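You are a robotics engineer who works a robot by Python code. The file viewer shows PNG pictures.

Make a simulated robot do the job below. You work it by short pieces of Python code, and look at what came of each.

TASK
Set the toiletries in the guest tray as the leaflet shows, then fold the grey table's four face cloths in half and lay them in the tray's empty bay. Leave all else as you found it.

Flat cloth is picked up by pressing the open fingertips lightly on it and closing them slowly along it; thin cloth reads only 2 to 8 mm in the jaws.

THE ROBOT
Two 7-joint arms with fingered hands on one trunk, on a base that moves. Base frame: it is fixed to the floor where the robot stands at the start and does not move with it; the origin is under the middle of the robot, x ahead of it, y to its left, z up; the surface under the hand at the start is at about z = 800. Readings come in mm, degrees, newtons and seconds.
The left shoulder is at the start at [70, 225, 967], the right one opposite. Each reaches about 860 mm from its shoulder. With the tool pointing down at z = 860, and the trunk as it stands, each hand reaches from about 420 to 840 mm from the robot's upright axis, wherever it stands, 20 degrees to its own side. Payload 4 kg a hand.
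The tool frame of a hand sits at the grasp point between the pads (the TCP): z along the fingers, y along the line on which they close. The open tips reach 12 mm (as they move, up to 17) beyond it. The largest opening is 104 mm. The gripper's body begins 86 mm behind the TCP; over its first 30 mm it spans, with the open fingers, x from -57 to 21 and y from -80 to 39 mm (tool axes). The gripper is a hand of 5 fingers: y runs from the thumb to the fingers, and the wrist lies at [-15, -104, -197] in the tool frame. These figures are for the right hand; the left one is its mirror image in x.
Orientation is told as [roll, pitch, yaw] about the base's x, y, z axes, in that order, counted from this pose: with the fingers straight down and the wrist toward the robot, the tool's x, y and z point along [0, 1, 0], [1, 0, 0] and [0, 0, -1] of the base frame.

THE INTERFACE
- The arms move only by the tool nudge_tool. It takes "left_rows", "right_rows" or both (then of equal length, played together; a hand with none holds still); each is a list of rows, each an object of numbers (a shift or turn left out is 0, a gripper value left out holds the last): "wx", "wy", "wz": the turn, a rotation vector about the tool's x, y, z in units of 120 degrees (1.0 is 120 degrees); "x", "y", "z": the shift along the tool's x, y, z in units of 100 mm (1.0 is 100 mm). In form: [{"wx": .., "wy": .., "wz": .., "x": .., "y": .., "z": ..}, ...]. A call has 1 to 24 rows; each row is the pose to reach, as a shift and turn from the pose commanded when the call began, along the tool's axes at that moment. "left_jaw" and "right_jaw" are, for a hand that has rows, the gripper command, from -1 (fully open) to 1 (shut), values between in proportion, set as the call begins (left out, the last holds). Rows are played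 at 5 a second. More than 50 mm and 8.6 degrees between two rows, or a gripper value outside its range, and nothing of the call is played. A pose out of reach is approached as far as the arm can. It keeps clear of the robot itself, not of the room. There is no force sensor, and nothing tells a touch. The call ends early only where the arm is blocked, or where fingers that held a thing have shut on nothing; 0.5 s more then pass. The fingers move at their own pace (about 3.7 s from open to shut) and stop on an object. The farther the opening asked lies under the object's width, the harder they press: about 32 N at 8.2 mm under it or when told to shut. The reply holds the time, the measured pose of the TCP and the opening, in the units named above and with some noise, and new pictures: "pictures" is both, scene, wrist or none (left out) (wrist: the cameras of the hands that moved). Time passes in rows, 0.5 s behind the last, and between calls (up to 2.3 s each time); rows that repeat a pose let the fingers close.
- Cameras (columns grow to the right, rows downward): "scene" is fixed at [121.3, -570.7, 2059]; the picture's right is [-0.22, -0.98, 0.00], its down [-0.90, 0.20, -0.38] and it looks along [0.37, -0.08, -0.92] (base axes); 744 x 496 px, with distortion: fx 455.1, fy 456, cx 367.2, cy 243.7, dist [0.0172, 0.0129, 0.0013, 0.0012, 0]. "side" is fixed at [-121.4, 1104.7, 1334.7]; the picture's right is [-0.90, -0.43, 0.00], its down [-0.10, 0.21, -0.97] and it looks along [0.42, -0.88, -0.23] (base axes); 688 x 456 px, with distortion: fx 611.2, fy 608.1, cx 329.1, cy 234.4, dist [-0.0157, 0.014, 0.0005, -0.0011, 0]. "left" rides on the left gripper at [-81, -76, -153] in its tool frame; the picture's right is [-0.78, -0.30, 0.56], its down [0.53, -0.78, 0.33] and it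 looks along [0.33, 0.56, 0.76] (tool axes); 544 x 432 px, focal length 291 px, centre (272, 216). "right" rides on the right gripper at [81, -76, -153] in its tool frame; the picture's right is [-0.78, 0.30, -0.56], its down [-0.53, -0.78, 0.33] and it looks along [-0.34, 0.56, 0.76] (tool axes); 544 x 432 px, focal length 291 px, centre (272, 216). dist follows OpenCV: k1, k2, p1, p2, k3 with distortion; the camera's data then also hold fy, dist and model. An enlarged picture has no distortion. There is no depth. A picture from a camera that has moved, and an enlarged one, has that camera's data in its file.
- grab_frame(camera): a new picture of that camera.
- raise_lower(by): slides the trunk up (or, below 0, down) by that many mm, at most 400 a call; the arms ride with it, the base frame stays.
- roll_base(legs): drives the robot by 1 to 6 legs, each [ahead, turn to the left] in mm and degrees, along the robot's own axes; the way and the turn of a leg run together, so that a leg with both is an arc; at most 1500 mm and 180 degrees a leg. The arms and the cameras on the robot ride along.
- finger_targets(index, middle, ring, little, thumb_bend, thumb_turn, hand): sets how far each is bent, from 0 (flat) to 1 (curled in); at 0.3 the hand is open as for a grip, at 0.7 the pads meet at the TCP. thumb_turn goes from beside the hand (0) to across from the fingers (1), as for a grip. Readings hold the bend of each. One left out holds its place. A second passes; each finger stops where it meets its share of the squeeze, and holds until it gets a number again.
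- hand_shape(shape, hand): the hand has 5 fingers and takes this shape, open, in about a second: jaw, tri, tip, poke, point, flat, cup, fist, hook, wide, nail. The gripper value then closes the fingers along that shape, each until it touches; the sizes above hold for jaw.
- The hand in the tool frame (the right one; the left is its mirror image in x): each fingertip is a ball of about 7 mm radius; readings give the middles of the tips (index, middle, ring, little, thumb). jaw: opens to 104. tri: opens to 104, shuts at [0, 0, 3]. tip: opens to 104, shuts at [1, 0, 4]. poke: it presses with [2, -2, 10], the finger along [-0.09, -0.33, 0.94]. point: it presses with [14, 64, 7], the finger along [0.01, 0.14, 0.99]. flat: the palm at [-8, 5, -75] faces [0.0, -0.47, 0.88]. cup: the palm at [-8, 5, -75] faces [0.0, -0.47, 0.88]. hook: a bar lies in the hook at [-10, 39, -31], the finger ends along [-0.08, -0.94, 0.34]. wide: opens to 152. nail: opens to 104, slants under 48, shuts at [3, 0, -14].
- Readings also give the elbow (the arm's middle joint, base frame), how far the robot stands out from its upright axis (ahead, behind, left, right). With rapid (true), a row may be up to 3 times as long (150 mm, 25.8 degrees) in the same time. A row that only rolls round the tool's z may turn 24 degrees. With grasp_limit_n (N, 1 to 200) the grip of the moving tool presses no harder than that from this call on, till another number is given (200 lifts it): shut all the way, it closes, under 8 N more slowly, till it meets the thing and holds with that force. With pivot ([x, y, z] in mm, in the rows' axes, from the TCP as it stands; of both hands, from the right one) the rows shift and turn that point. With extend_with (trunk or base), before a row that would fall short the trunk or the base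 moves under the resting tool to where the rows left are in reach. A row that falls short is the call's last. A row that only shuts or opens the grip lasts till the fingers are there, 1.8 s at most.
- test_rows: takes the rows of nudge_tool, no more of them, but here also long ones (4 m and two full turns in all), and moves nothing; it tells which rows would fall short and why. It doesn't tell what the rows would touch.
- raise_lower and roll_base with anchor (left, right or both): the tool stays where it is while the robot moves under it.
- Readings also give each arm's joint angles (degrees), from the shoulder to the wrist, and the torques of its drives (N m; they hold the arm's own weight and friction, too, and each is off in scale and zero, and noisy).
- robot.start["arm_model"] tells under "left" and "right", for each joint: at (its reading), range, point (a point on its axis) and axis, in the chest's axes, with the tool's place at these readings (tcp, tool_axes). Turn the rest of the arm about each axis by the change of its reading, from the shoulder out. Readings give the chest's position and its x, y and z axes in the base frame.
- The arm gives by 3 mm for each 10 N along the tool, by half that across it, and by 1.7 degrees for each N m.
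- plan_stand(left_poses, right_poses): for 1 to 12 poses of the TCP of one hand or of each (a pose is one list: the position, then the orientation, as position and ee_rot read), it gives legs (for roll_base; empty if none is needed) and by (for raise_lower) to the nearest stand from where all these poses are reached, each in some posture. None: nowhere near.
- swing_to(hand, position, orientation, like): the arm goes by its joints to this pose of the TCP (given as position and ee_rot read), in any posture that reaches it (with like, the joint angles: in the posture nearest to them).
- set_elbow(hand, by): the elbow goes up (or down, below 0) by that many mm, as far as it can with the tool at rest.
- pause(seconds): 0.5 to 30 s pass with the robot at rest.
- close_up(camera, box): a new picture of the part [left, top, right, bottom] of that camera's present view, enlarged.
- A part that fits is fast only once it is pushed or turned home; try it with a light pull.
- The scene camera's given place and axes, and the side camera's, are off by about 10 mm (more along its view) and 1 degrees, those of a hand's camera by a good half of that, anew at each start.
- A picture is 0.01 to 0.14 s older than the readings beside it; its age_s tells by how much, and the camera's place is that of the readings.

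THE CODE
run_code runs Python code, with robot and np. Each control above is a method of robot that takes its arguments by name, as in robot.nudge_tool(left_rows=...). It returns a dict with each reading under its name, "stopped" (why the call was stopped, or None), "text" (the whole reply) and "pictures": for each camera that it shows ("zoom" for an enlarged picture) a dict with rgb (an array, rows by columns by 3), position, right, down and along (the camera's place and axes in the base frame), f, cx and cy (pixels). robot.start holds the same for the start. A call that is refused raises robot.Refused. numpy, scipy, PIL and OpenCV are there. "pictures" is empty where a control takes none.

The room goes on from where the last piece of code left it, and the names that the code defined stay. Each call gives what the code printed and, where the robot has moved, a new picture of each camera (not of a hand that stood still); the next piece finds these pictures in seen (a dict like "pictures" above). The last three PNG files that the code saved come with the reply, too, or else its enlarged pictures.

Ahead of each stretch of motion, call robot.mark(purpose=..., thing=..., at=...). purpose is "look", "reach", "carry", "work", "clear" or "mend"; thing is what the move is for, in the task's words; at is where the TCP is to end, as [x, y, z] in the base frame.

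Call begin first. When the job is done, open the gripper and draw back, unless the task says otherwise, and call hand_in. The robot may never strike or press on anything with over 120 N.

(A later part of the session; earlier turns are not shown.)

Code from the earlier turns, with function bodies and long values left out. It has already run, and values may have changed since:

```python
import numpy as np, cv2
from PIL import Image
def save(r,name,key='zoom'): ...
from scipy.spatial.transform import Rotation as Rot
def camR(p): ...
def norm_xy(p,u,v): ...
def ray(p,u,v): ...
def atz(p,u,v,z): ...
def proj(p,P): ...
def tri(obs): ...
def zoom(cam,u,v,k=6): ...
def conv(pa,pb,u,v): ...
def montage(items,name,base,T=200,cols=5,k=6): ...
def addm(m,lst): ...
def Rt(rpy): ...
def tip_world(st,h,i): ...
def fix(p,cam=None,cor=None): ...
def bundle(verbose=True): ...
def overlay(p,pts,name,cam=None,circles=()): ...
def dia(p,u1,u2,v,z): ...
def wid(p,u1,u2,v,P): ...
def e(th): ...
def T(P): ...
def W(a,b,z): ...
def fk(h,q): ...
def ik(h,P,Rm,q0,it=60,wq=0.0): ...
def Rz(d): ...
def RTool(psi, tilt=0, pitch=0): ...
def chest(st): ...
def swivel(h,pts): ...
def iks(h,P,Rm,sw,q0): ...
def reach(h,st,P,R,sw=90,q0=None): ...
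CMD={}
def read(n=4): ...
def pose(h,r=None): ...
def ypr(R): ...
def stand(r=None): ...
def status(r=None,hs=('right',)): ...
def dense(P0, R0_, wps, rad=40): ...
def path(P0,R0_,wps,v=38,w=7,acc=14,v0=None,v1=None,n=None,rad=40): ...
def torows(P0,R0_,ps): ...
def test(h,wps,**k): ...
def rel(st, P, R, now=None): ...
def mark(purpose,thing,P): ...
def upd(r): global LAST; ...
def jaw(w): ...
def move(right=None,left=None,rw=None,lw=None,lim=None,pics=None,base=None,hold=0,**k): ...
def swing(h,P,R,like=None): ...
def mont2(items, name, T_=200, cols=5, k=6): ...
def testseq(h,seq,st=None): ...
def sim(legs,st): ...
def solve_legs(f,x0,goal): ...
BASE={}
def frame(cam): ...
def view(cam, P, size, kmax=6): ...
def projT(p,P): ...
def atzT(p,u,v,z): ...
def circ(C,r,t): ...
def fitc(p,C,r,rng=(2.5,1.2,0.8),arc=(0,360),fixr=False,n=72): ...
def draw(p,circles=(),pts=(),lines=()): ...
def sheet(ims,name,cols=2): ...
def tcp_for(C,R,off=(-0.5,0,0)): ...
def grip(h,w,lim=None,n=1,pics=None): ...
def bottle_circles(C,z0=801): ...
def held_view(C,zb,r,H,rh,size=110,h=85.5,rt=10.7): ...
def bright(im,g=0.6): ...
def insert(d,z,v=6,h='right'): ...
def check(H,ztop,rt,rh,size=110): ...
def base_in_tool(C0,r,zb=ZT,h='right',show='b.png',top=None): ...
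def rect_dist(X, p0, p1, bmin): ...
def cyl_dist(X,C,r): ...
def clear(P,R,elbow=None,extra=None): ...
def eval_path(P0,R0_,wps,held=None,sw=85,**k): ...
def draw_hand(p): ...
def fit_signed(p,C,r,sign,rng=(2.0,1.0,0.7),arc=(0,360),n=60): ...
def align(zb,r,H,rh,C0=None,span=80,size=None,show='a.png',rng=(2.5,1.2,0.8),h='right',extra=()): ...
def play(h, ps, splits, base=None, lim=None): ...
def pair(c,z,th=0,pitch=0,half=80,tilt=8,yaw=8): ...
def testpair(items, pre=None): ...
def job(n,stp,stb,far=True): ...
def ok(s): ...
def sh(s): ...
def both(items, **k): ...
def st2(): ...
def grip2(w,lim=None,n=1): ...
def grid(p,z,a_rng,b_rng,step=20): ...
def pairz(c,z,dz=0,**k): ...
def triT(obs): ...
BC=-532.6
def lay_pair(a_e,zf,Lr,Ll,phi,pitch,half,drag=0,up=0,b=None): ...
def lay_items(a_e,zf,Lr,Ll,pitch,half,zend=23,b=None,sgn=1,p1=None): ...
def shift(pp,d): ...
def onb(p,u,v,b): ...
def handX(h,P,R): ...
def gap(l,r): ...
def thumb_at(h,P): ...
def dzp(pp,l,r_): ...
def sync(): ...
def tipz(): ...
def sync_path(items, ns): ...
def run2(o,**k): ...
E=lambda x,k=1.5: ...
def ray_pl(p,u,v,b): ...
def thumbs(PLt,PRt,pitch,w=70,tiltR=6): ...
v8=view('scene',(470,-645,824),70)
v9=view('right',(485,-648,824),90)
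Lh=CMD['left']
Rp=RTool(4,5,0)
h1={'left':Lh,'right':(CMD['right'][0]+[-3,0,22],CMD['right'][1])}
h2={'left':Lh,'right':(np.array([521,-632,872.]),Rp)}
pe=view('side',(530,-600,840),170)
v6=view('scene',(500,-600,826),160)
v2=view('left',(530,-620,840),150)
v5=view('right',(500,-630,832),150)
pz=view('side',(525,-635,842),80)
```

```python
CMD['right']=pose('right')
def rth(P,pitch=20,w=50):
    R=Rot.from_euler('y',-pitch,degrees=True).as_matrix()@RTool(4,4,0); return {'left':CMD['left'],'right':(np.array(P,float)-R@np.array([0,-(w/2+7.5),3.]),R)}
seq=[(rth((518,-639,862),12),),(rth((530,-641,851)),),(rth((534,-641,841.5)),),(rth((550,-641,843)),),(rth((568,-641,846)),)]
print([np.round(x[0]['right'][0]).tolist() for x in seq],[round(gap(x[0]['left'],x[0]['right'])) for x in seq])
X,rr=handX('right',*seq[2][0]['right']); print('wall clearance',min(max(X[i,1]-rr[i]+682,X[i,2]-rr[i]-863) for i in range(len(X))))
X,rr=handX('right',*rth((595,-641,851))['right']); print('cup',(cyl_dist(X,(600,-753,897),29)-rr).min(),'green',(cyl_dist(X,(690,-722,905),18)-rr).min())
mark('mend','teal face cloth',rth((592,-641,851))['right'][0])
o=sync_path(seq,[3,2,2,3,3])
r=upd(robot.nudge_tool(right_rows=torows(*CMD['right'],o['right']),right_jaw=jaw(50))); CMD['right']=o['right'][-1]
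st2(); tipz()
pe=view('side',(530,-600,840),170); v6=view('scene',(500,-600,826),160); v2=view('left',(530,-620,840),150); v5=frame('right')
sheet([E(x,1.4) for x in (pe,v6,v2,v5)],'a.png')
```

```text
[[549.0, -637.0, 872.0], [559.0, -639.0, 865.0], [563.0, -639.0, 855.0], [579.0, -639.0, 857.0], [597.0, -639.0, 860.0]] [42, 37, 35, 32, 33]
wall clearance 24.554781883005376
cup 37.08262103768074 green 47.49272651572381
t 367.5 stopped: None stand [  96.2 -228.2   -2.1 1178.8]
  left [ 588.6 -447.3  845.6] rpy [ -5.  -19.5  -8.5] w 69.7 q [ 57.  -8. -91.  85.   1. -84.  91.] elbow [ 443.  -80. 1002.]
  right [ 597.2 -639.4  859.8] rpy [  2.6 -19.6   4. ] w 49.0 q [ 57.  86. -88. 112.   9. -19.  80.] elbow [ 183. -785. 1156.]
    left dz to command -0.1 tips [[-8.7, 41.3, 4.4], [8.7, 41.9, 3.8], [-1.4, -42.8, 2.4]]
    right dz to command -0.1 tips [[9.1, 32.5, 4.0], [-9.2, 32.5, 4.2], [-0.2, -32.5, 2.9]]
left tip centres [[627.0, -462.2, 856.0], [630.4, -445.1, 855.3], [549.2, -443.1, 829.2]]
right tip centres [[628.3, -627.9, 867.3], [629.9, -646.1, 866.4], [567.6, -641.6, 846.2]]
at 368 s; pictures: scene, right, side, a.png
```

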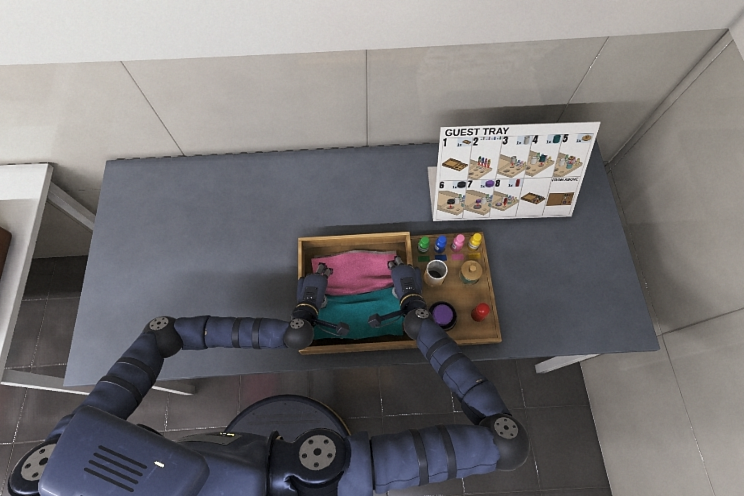

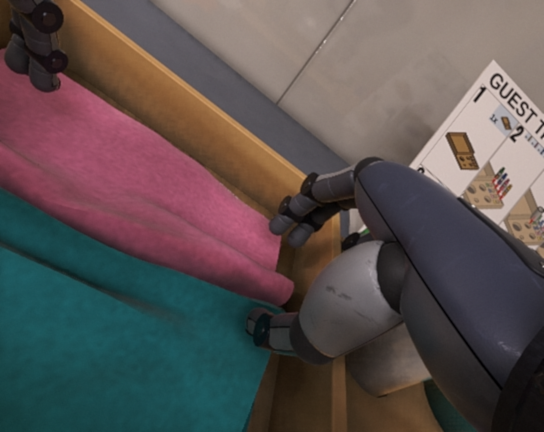

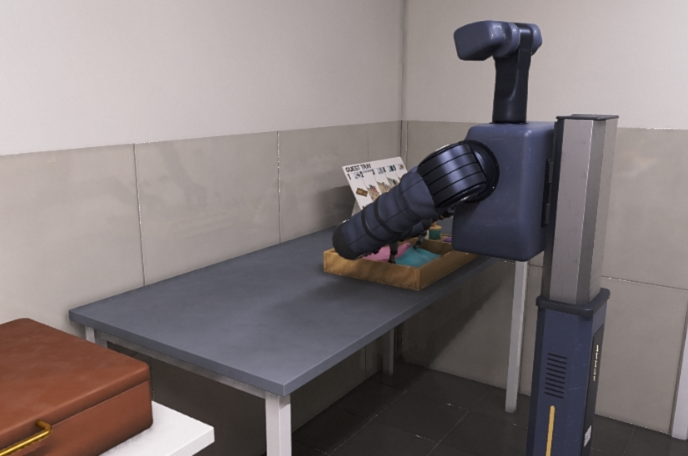

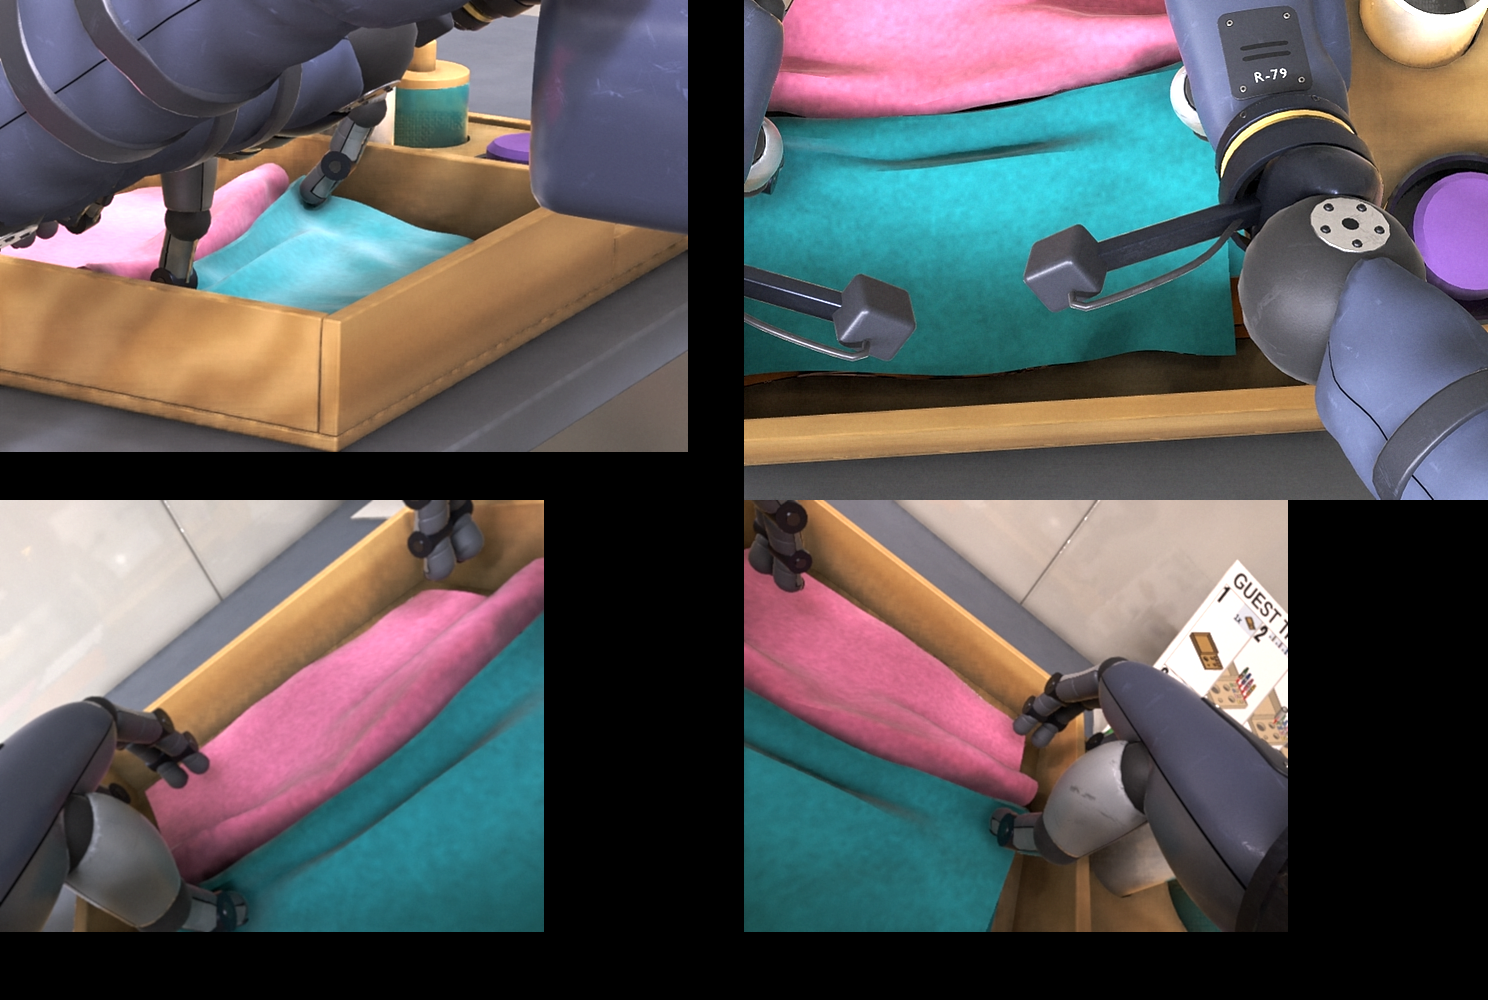

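```python
print('before: top NR',atzT(v6,491,355,815),'bot',atzT(v6,493,278,824.5))
o=sync_path([(rth((578,-641,845)),),(rth((589,-641,845)),)],[3,3])
r=upd(robot.nudge_tool(right_rows=torows(*CMD['right'],o['right']))); CMD['right']=o['right'][-1]
st2(); tipz()
pe=view('side',(560,-600,840),170); v6=view('scene',(500,-600,826),160); v2=view('left',(560,-620,840),150); v5=frame('right')
sheet([E(x,1.4) for x in (pe,v6,v2,v5)],'a.png')
```

```text
before: top NR [ 451.3 -652.   815. ] bot [ 484.4 -655.2  824.5]
t 369.1 stopped: None stand [  96.1 -228.2   -2.1 1178.8]
  left [ 588.5 -447.3  845.7] rpy [ -5.  -19.5  -8.5] w 69.5 q [ 57.  -8. -91.  85.   1. -84.  91.] elbow [ 443.  -80. 1002.]
  right [ 618.8 -638.9  858.8] rpy [  2.6 -19.6   4. ] w 49.7 q [ 59.  83. -88. 108.  15. -19.  75.] elbow [ 200. -782. 1147.]
    left dz to command -0.0 tips [[-8.7, 41.3, 4.4], [8.7, 41.9, 3.8], [-1.4, -42.8, 2.4]]
    right dz to command -0.1 tips [[9.1, 32.5, 4.0], [-9.2, 32.5, 4.2], [0.2, -31.7, 3.2]]
left tip centres [[626.9, -462.2, 856.1], [630.3, -445.1, 855.4], [549.1, -443.1, 829.3]]
right tip centres [[649.9, -627.4, 866.3], [651.5, -645.6, 865.4], [590.0, -640.6, 845.2]]
at 369 s; pictures: scene, right, side, a.png
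```

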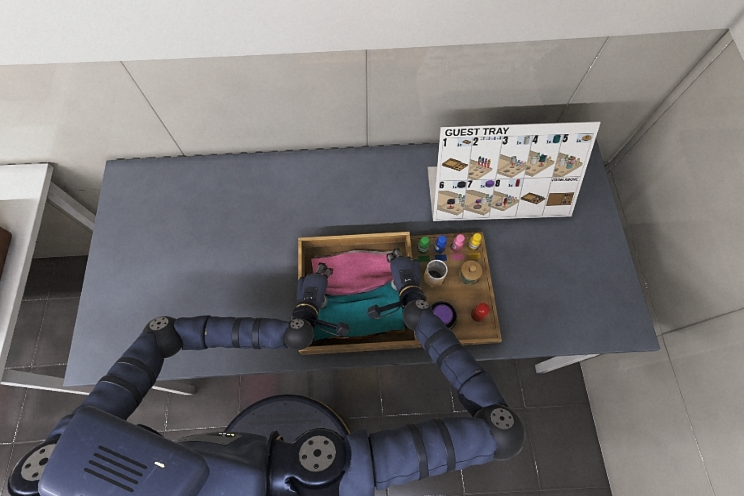

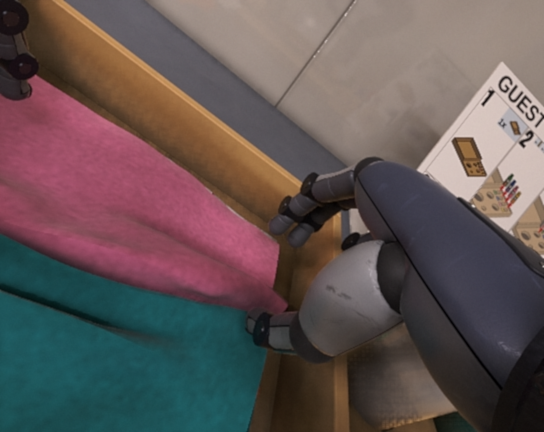

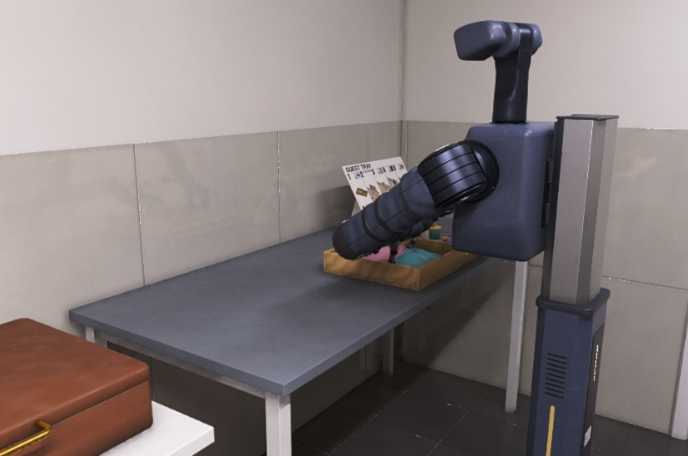

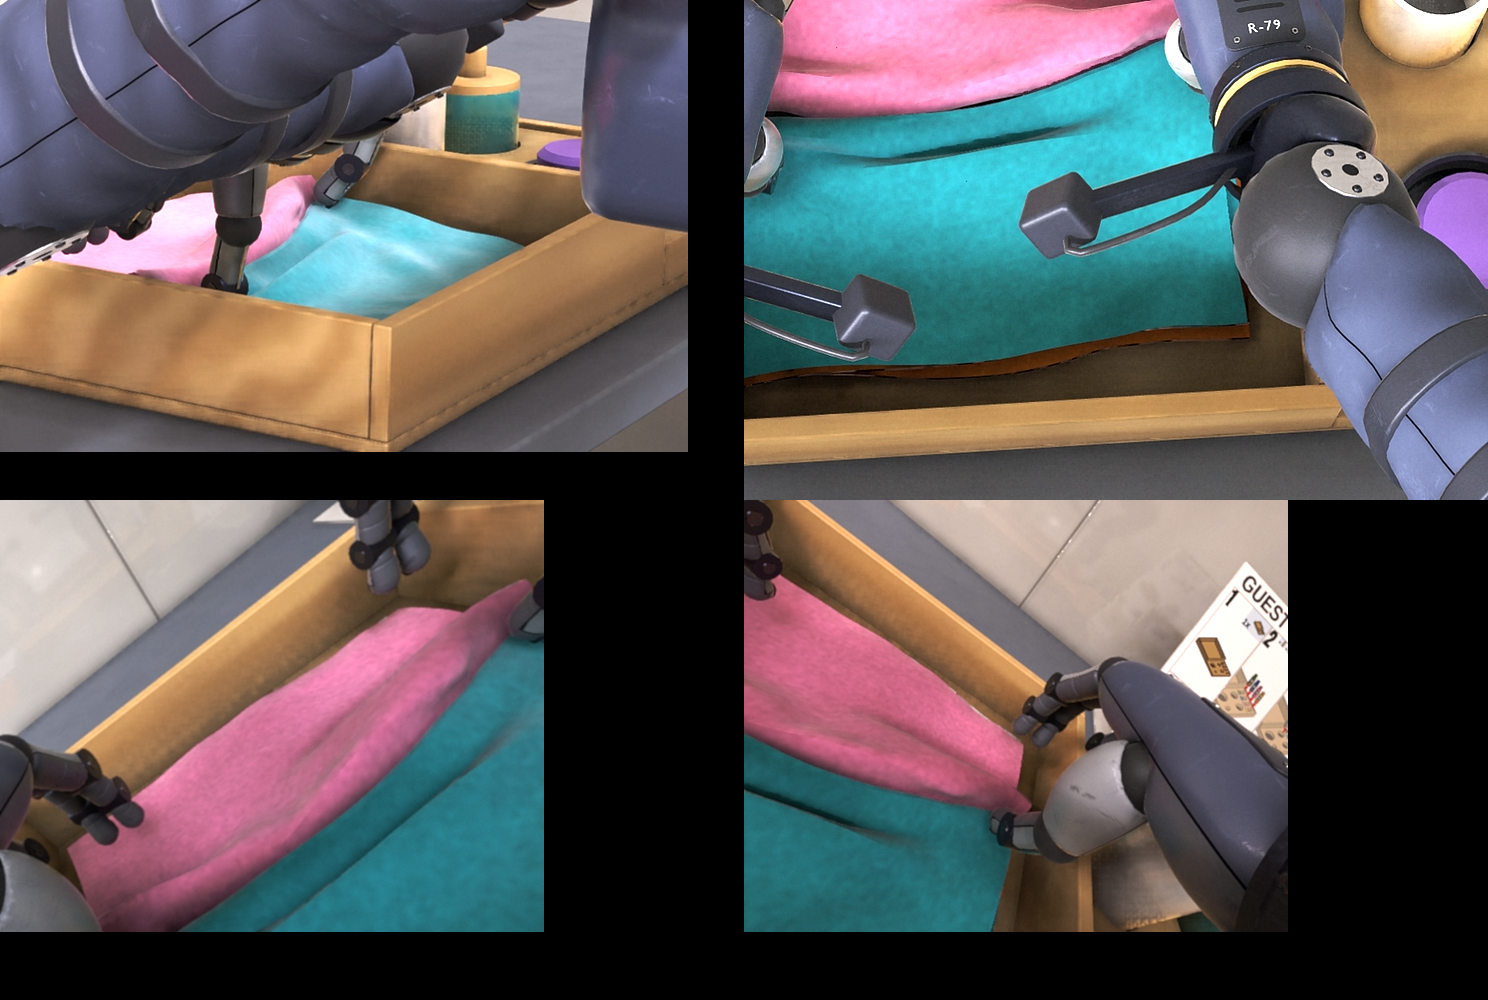

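```python
mark('clear','teal face cloth',(600,-650,925))
Lp=CMD['left'][0]; Rp_=CMD['right'][0]
u1={'left':(Lp+[-2,0,25],CMD['left'][1]),'right':(Rp_+[-3,0,25],CMD['right'][1])}
u2={'left':(np.array([575,-400,935.]),RTool(-8,-8,2)),'right':(np.array([615,-650,930.]),RTool(6,6,2))}
r=both([(u1,15),(u2,)],base=dict(CMD),v=24,acc=10,rw=30,lw=40)
st2()
pe=view('side',(570,BC,840),230); ps=view('scene',(575,BC,826),340)
sheet([E(x,1.3) for x in (pe,ps,frame('left'),frame('right'))],'a.png')
```

```text
t 371.6 stopped: None stand [  96.4 -228.4   -2.1 1177.7]
  left [ 575.  -399.4  933.8] rpy [-7.6 -1.9 -7.9] w 40.3 q [ 69.  -0. -80.  98.  32. -92.  85.] elbow [ 483.  -38. 1064.]
  right [ 615.6 -650.   929.7] rpy [ 6.  -2.   5.7] w 28.4 q [ 86.  82. -96. 103.  81. -42.  19.] elbow [ 214. -781. 1171.]
    left dz to command -1.2 tips [[-8.1, 27.4, 3.9], [9.3, 27.3, 4.6], [-1.2, -27.7, 3.9]]
    right dz to command -0.3 tips [[9.5, 21.8, 4.0], [-8.2, 22.0, 3.9], [-0.2, -22.7, 2.3]]
at 372 s; pictures: scene, right, left, side, a.png
```

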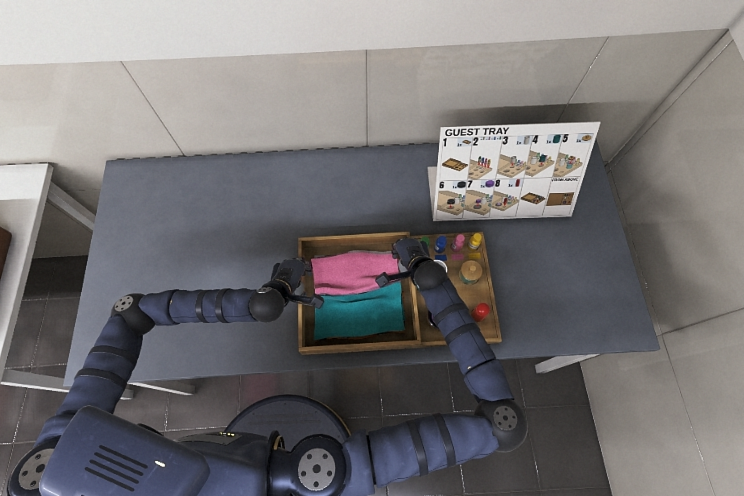

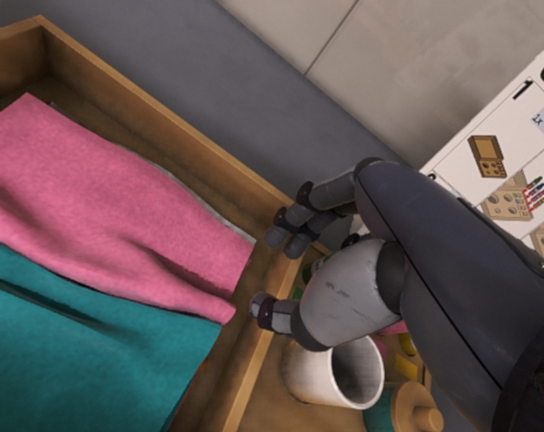

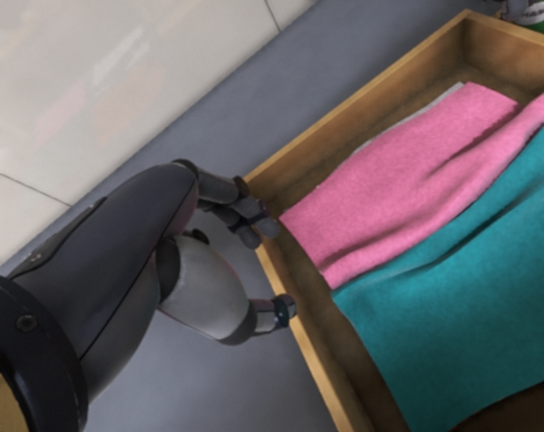

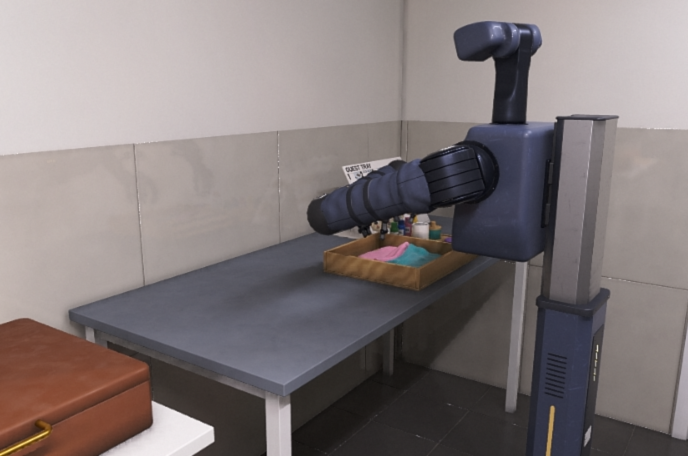

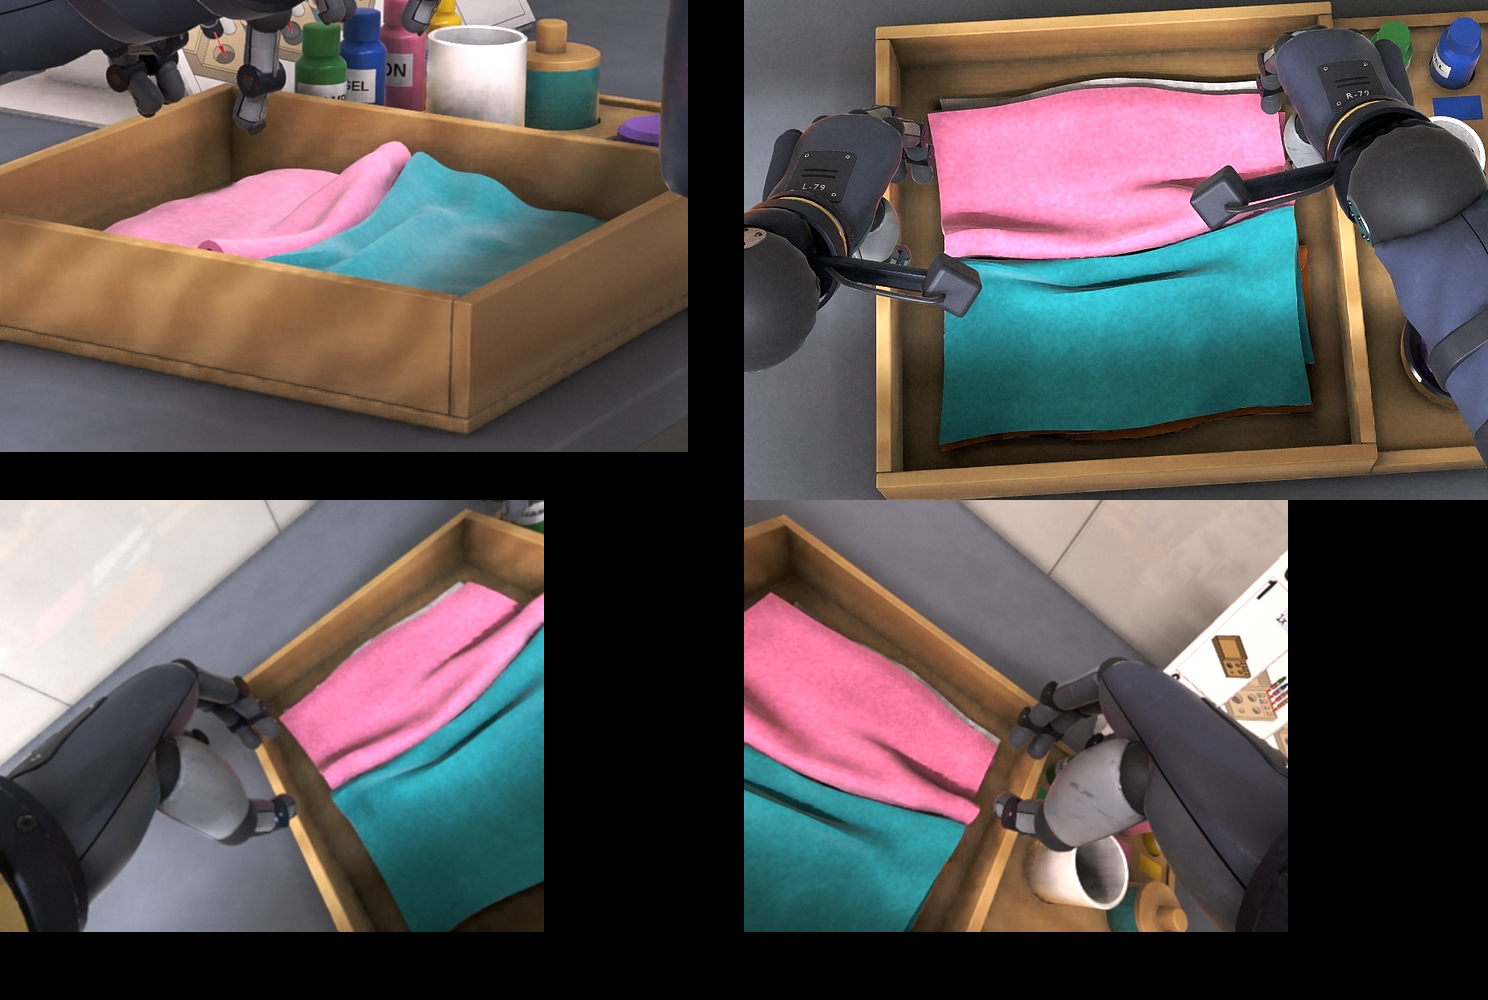

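```python
pr=BASE['right']; pl=BASE['left']
print('teal top NR',atzT(ps,568,404,821),'bot NR',atzT(ps,572,363,824.5),'top NL',atzT(ps,196,444,821),'orange NR',atzT(ps,568,412,814),'orange fold R',atzT(ps,563,246,825))
print('teal peak',triT([(pe,418,153),(pr,221,325),(ps,549,207)]),'pink peak',triT([(pe,400,142),(pr,234,310)]))
print('pink top FR',triT([(pr,256,241),(pl,469,83)]),'white FR',atzT(pl,462,82,815),'pink FL',atzT(ps,184,113,824),'white FL',atzT(ps,196,98,815))
print('teal profile',[np.round(onb(pe,u,v,-656)).tolist() for u,v in [(418,153),(440,163),(490,180),(520,200),(560,210),(600,221)]])
w1=view('right',(600,-640,845),140); w2=view('side',(600,-640,845),100); w3=view('scene',(600,-620,840),150); w4=view('left',(510,-410,825),170)
sheet([E(x,1.4) for x in (w2,w3,w1,w4)],'a.png')
```

```text
teal top NR [ 462.8 -658.3  821. ] bot NR [ 489.4 -663.1  824.5] top NL [ 451.  -409.5  821. ] orange NR [ 458.8 -658.4  814. ] orange fold R [ 570.9 -664.3  825. ]
teal peak (array([ 592.2, -654.1,  849.8]), [0.8, 1.7, 1.0]) pink peak (array([ 605.9, -656.6,  854. ]), [1.8, 1.8])
pink top FR (array([ 686. , -651.1,  829.4]), [3.4, 3.4]) white FR [ 699.2 -658.4  815. ] pink FL [ 685.  -404.7  824. ] white FL [ 699.5 -412.4  815. ]
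teal profile [[592.0, -656.0, 849.0], [579.0, -656.0, 846.0], [548.0, -656.0, 841.0], [530.0, -656.0, 832.0], [507.0, -656.0, 830.0], [483.0, -656.0, 828.0]]
at 372 s; pictures: a.png
```

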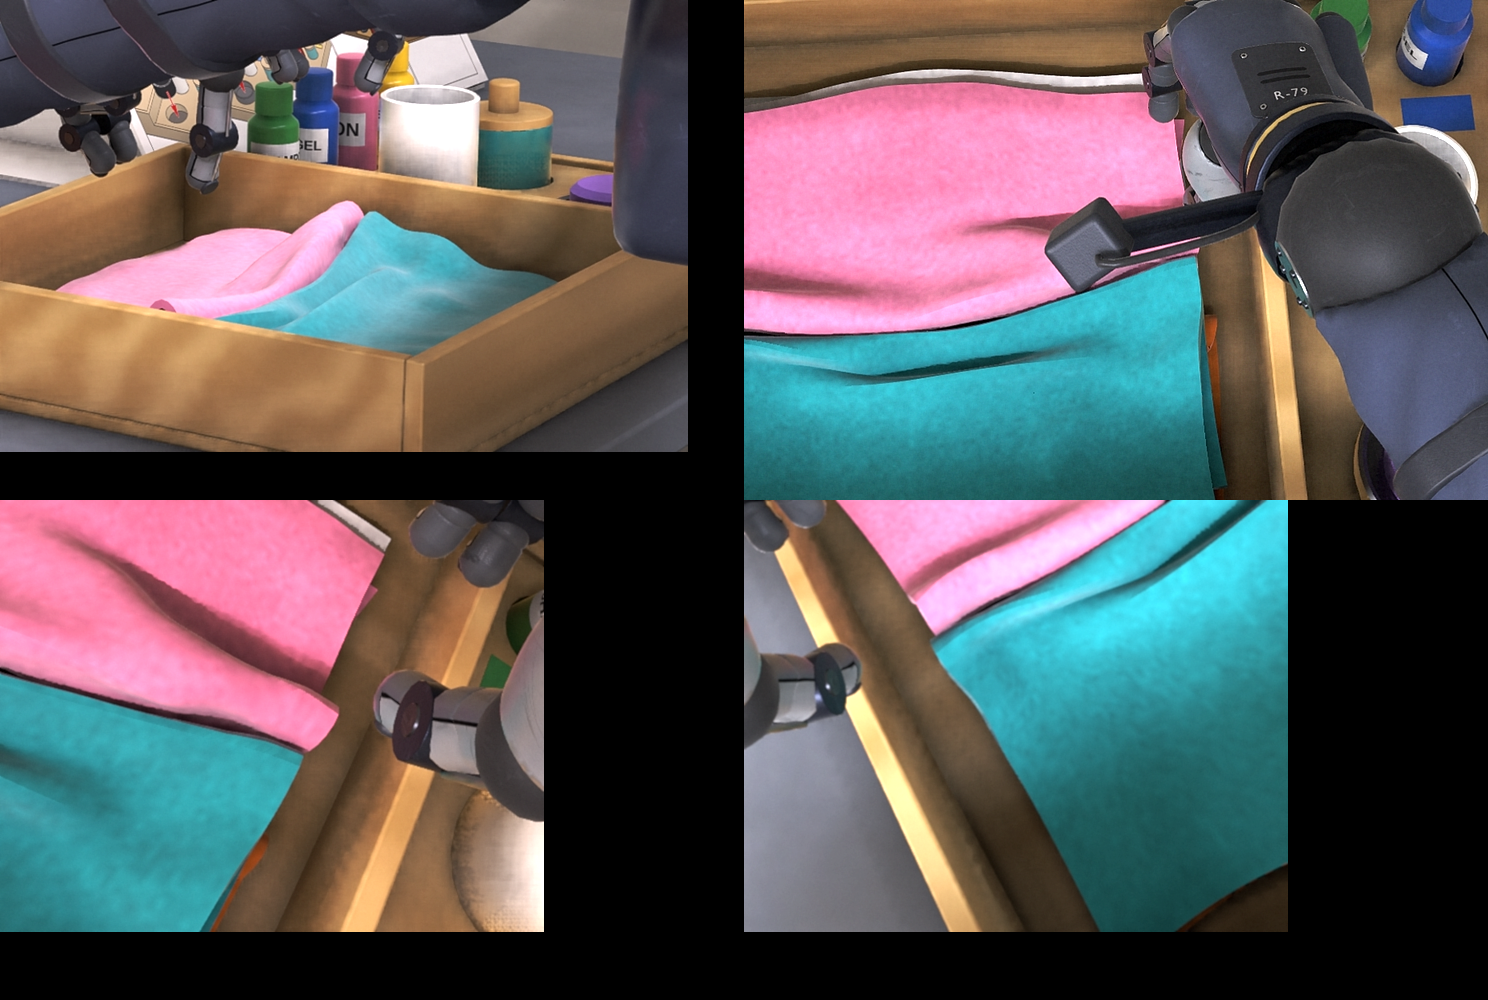

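```python
sync()
seq=[(rth((545,-640,880),14),),(rth((500,-636,848),22),),(rth((496,-636,832),22),),(rth((496,-636,825.3),22),)]
print([np.round(x[0]['right'][0]).tolist() for x in seq],[round(gap(x[0]['left'],x[0]['right'])) for x in seq])
X,rr=handX('right',*seq[-1][0]['right']); print('near wall',min(max(X[i,0]-rr[i]-427,X[i,2]-rr[i]-863) for i in range(len(X))))
testseq('right',[x[0]['right'] for x in seq]+[rth((522,-636,826),22)['right']])
mark('mend','teal face cloth',rth((520,-636,826),22)['right'][0])
o=sync_path(seq,[4,4,3,3])
r=upd(robot.nudge_tool(right_rows=torows(*CMD['right'],o['right']),right_jaw=jaw(50))); CMD['right']=o['right'][-1]
st2(); tipz()
pe0=view('side',(530,-620,835),120); v60=view('scene',(500,-600,826),160)
sheet([E(x,1.5) for x in (pe0,v60)],'a.png')
```

```text
[[576.0, -638.0, 891.0], [529.0, -634.0, 863.0], [525.0, -634.0, 847.0], [525.0, -634.0, 840.0]] [100, 148, 160, 165]
near wall 21.952953755393082
every row is in reach
t 374.8 stopped: None stand [  95.9 -227.9   -2.1 1177.7]
  left [ 574.8 -399.3  933.8] rpy [-7.7 -1.9 -7.9] w 40.3 q [ 69.  -0. -80.  97.  32. -92.  85.] elbow [ 483.  -39. 1064.]
  right [ 524.1 -634.6  842.1] rpy [  2.3 -21.8   4.4] w 48.8 q [  80.   95. -121.  121.  -27.  -21.  109.] elbow [ 134. -785. 1169.]
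    left dz to command 0.0 tips [[-8.1, 27.4, 3.9], [9.3, 27.3, 4.6], [-1.2, -27.7, 3.9]]
    right dz to command 1.9 tips [[9.2, 31.8, 3.9], [-9.5, 32.7, 4.0], [0.7, -32.5, 2.9]]
left tip centres [[600.8, -411.5, 931.9], [603.1, -394.5, 928.9], [547.2, -397.2, 929.2]]
right tip centres [[554.1, -622.9, 850.6], [556.7, -641.4, 850.2], [495.0, -636.0, 827.4]]
at 375 s; pictures: scene, right, side, a.png
```

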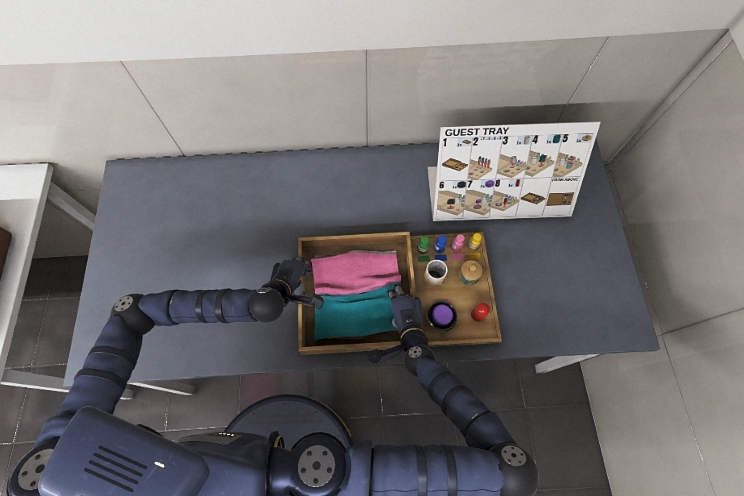

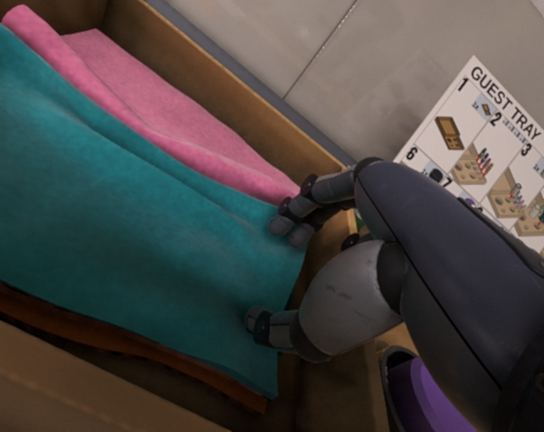

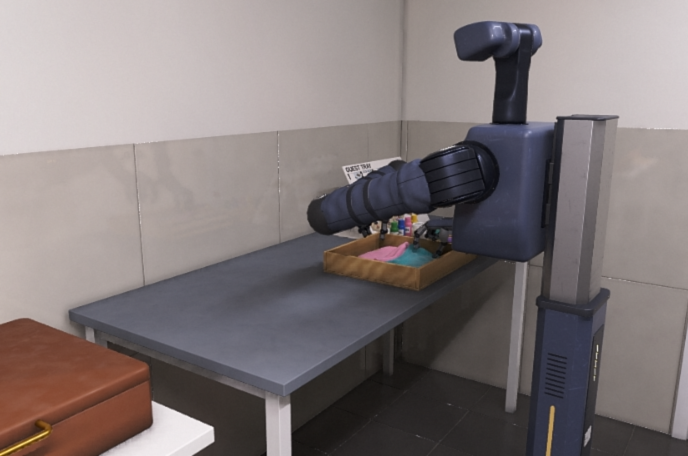

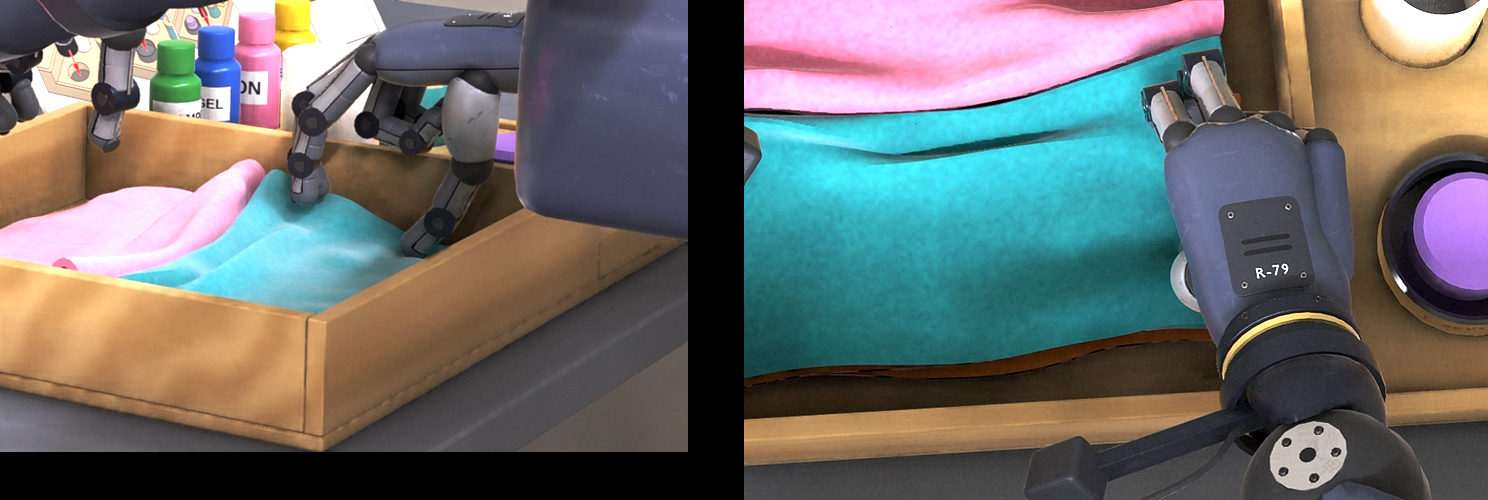

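```python
c0_=view('right',(478,-645,822),90)
o=sync_path([(rth((497,-636,826.6),22),),(rth((509,-636,826.8),22),)],[1,4])
r=upd(robot.nudge_tool(right_rows=torows(*CMD['right'],o['right']))); CMD['right']=o['right'][-1]
st2(); tipz()
c1_=view('right',(478,-645,822),90); pe1=view('side',(530,-620,835),120); v61=view('scene',(500,-600,826),160)
sheet([E(x,1.9) for x in (c0_,c1_)]+[E(x,1.5) for x in (pe1,v61)],'a.png')
```

```text
t 376.2 stopped: None stand [  95.2 -227.8   -2.1 1177.7]
  left [ 574.2 -399.2  934.2] rpy [-7.7 -2.  -7.9] w 40.3 q [ 69.  -0. -80.  97.  32. -92.  85.] elbow [ 483.  -39. 1064.]
  right [ 534.6 -633.9  842.7] rpy [  2.4 -21.5   4.4] w 52.4 q [  80.   93. -120.  120.  -23.  -21.  107.] elbow [ 144. -785. 1168.]
    left dz to command 0.4 tips [[-8.1, 27.4, 3.9], [9.3, 27.3, 4.6], [-1.2, -27.7, 3.9]]
    right dz to command 1.0 tips [[9.2, 31.8, 3.9], [-9.5, 32.7, 4.0], [-0.3, -37.4, 3.5]]
left tip centres [[600.3, -411.5, 932.4], [602.6, -394.5, 929.4], [546.7, -397.2, 929.5]]
right tip centres [[564.7, -622.3, 851.1], [567.3, -640.8, 850.6], [501.2, -636.6, 825.7]]
at 377 s; pictures: scene, right, side, a.png
```

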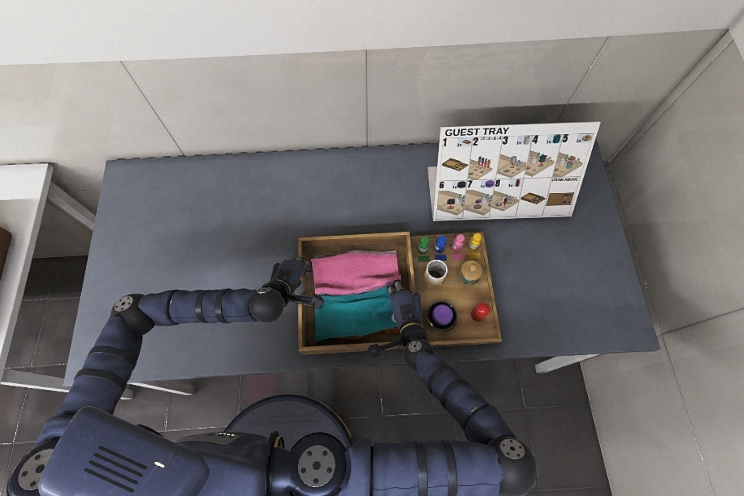

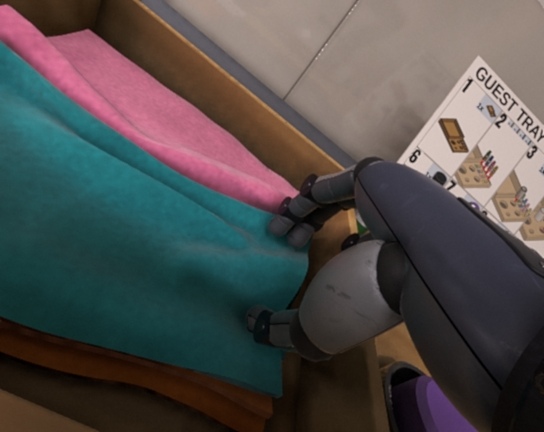

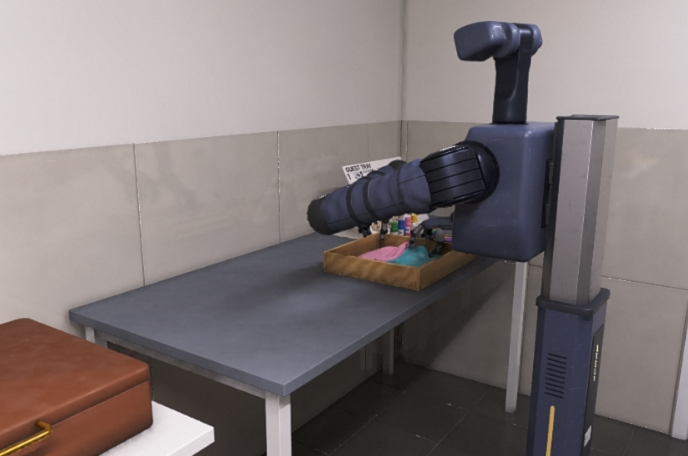

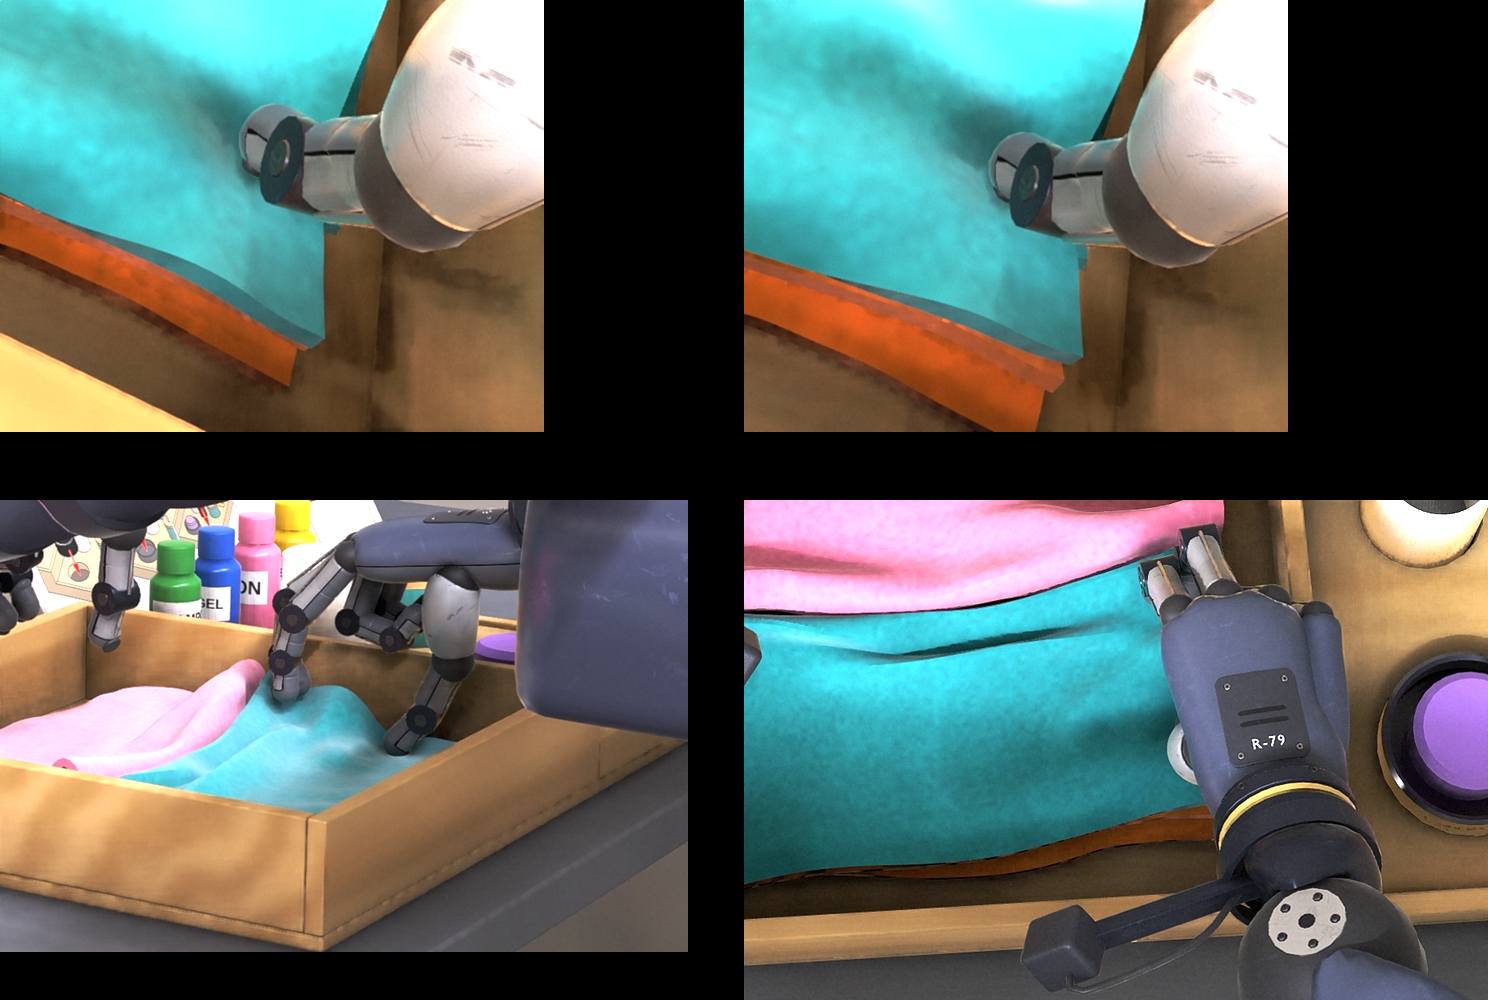

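```python
for nm,p,pts in (('before',c0_,dict(top=(325,335),bot=(340,226),otop=None,obot=(290,380))),('after',c1_,dict(top=(339,346),bot=(343,260),otop=(320,378),obot=(296,428)))):
    print(nm,{k:(np.round(atzT(p,*v,dict(top=823,bot=819,otop=815,obot=811)[k]),1).tolist() if v else None) for k,v in pts.items()})
cz=view('right',(485,-655,820),45); Image.fromarray(np.array(E(cz,2.2))).resize((1088,864),Image.BICUBIC).save('a.png')
st2()
```

```text
before {'top': [467.4, -660.2, 823.0], 'bot': [494.1, -663.2, 819.0], 'otop': None, 'obot': [462.5, -661.1, 811.0]}
after {'top': [478.0, -662.2, 823.0], 'bot': [499.0, -663.2, 819.0], 'otop': [474.4, -663.8, 815.0], 'obot': [465.4, -662.2, 811.0]}
t 376.2 stopped: None stand [  95.2 -227.8   -2.1 1177.7]
  left [ 574.2 -399.2  934.2] rpy [-7.7 -2.  -7.9] w 40.3 q [ 69.  -0. -80.  97.  32. -92.  85.] elbow [ 483.  -39. 1064.]
  right [ 534.6 -633.9  842.7] rpy [  2.4 -21.5   4.4] w 52.4 q [  80.   93. -120.  120.  -23.  -21.  107.] elbow [ 144. -785. 1168.]
    left dz to command 0.4 tips [[-8.1, 27.4, 3.9], [9.3, 27.3, 4.6], [-1.2, -27.7, 3.9]]
    right dz to command 1.0 tips [[9.2, 31.8, 3.9], [-9.5, 32.7, 4.0], [-0.3, -37.4, 3.5]]
at 377 s; pictures: a.png
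```

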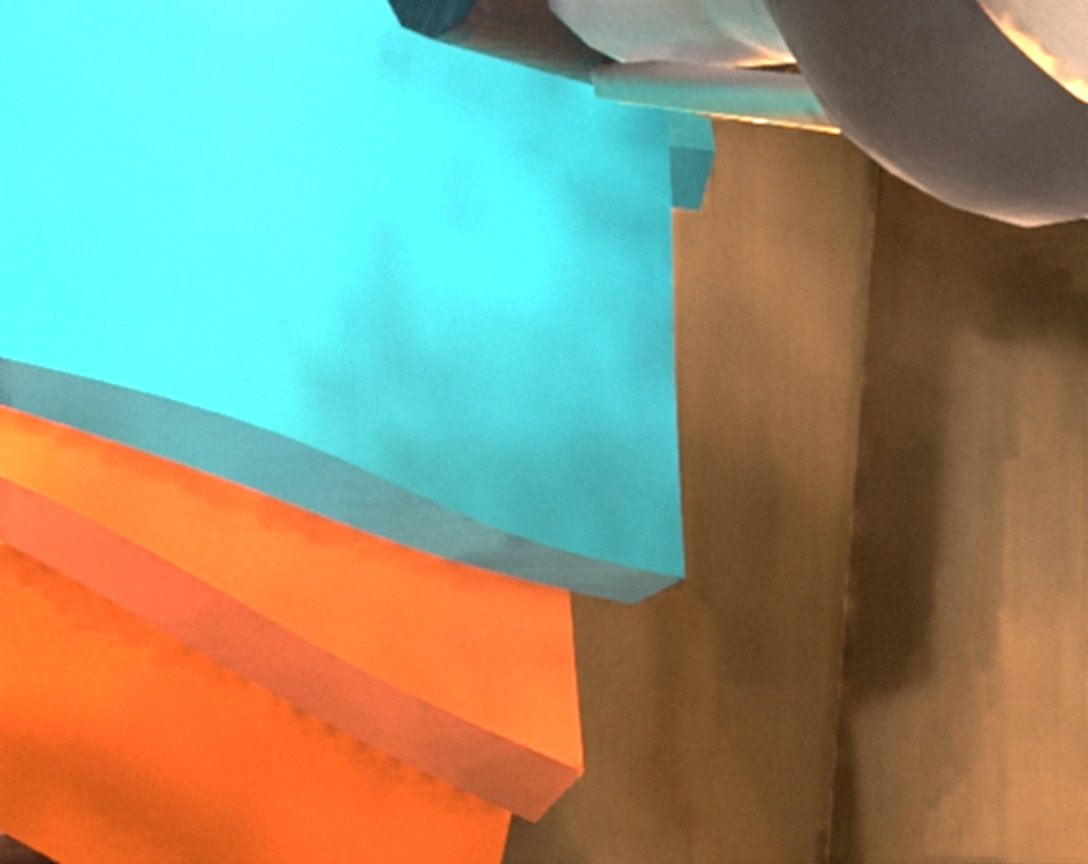

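```python
o=sync_path([(rth((516,-636,828.3),22),)],[4])
r=upd(robot.nudge_tool(right_rows=torows(*CMD['right'],o['right']))); CMD['right']=o['right'][-1]
st2(); tipz()
c2_=view('right',(485,-645,822),90); pe1=view('side',(530,-620,835),120); v61=view('scene',(500,-600,826),160)
sheet([E(x,1.9) for x in (c1_,c2_)]+[E(x,1.5) for x in (pe1,v61)],'a.png')
```

```text
t 378.1 stopped: None stand [  96.  -228.    -2.1 1177.7]
  left [ 574.9 -399.3  933.9] rpy [-7.7 -1.9 -7.9] w 40.3 q [ 69.  -0. -80.  97.  32. -92.  85.] elbow [ 483.  -39. 1064.]
  right [ 544.  -634.3  844.5] rpy [  2.4 -21.8   4.3] w 49.5 q [  80.   92. -120.  119.  -22.  -21.  107.] elbow [ 150. -786. 1167.]
    left dz to command 0.1 tips [[-8.1, 27.4, 3.9], [9.3, 27.3, 4.6], [-1.2, -27.7, 3.9]]
    right dz to command 1.3 tips [[9.2, 31.8, 3.9], [-9.5, 32.7, 4.0], [-0.6, -33.1, 2.4]]
left tip centres [[600.9, -411.6, 932.0], [603.3, -394.6, 929.0], [547.3, -397.3, 929.3]]
right tip centres [[574.1, -622.6, 853.0], [576.6, -641.2, 852.6], [514.3, -637.0, 830.0]]
at 378 s; pictures: scene, right, side, a.png
```

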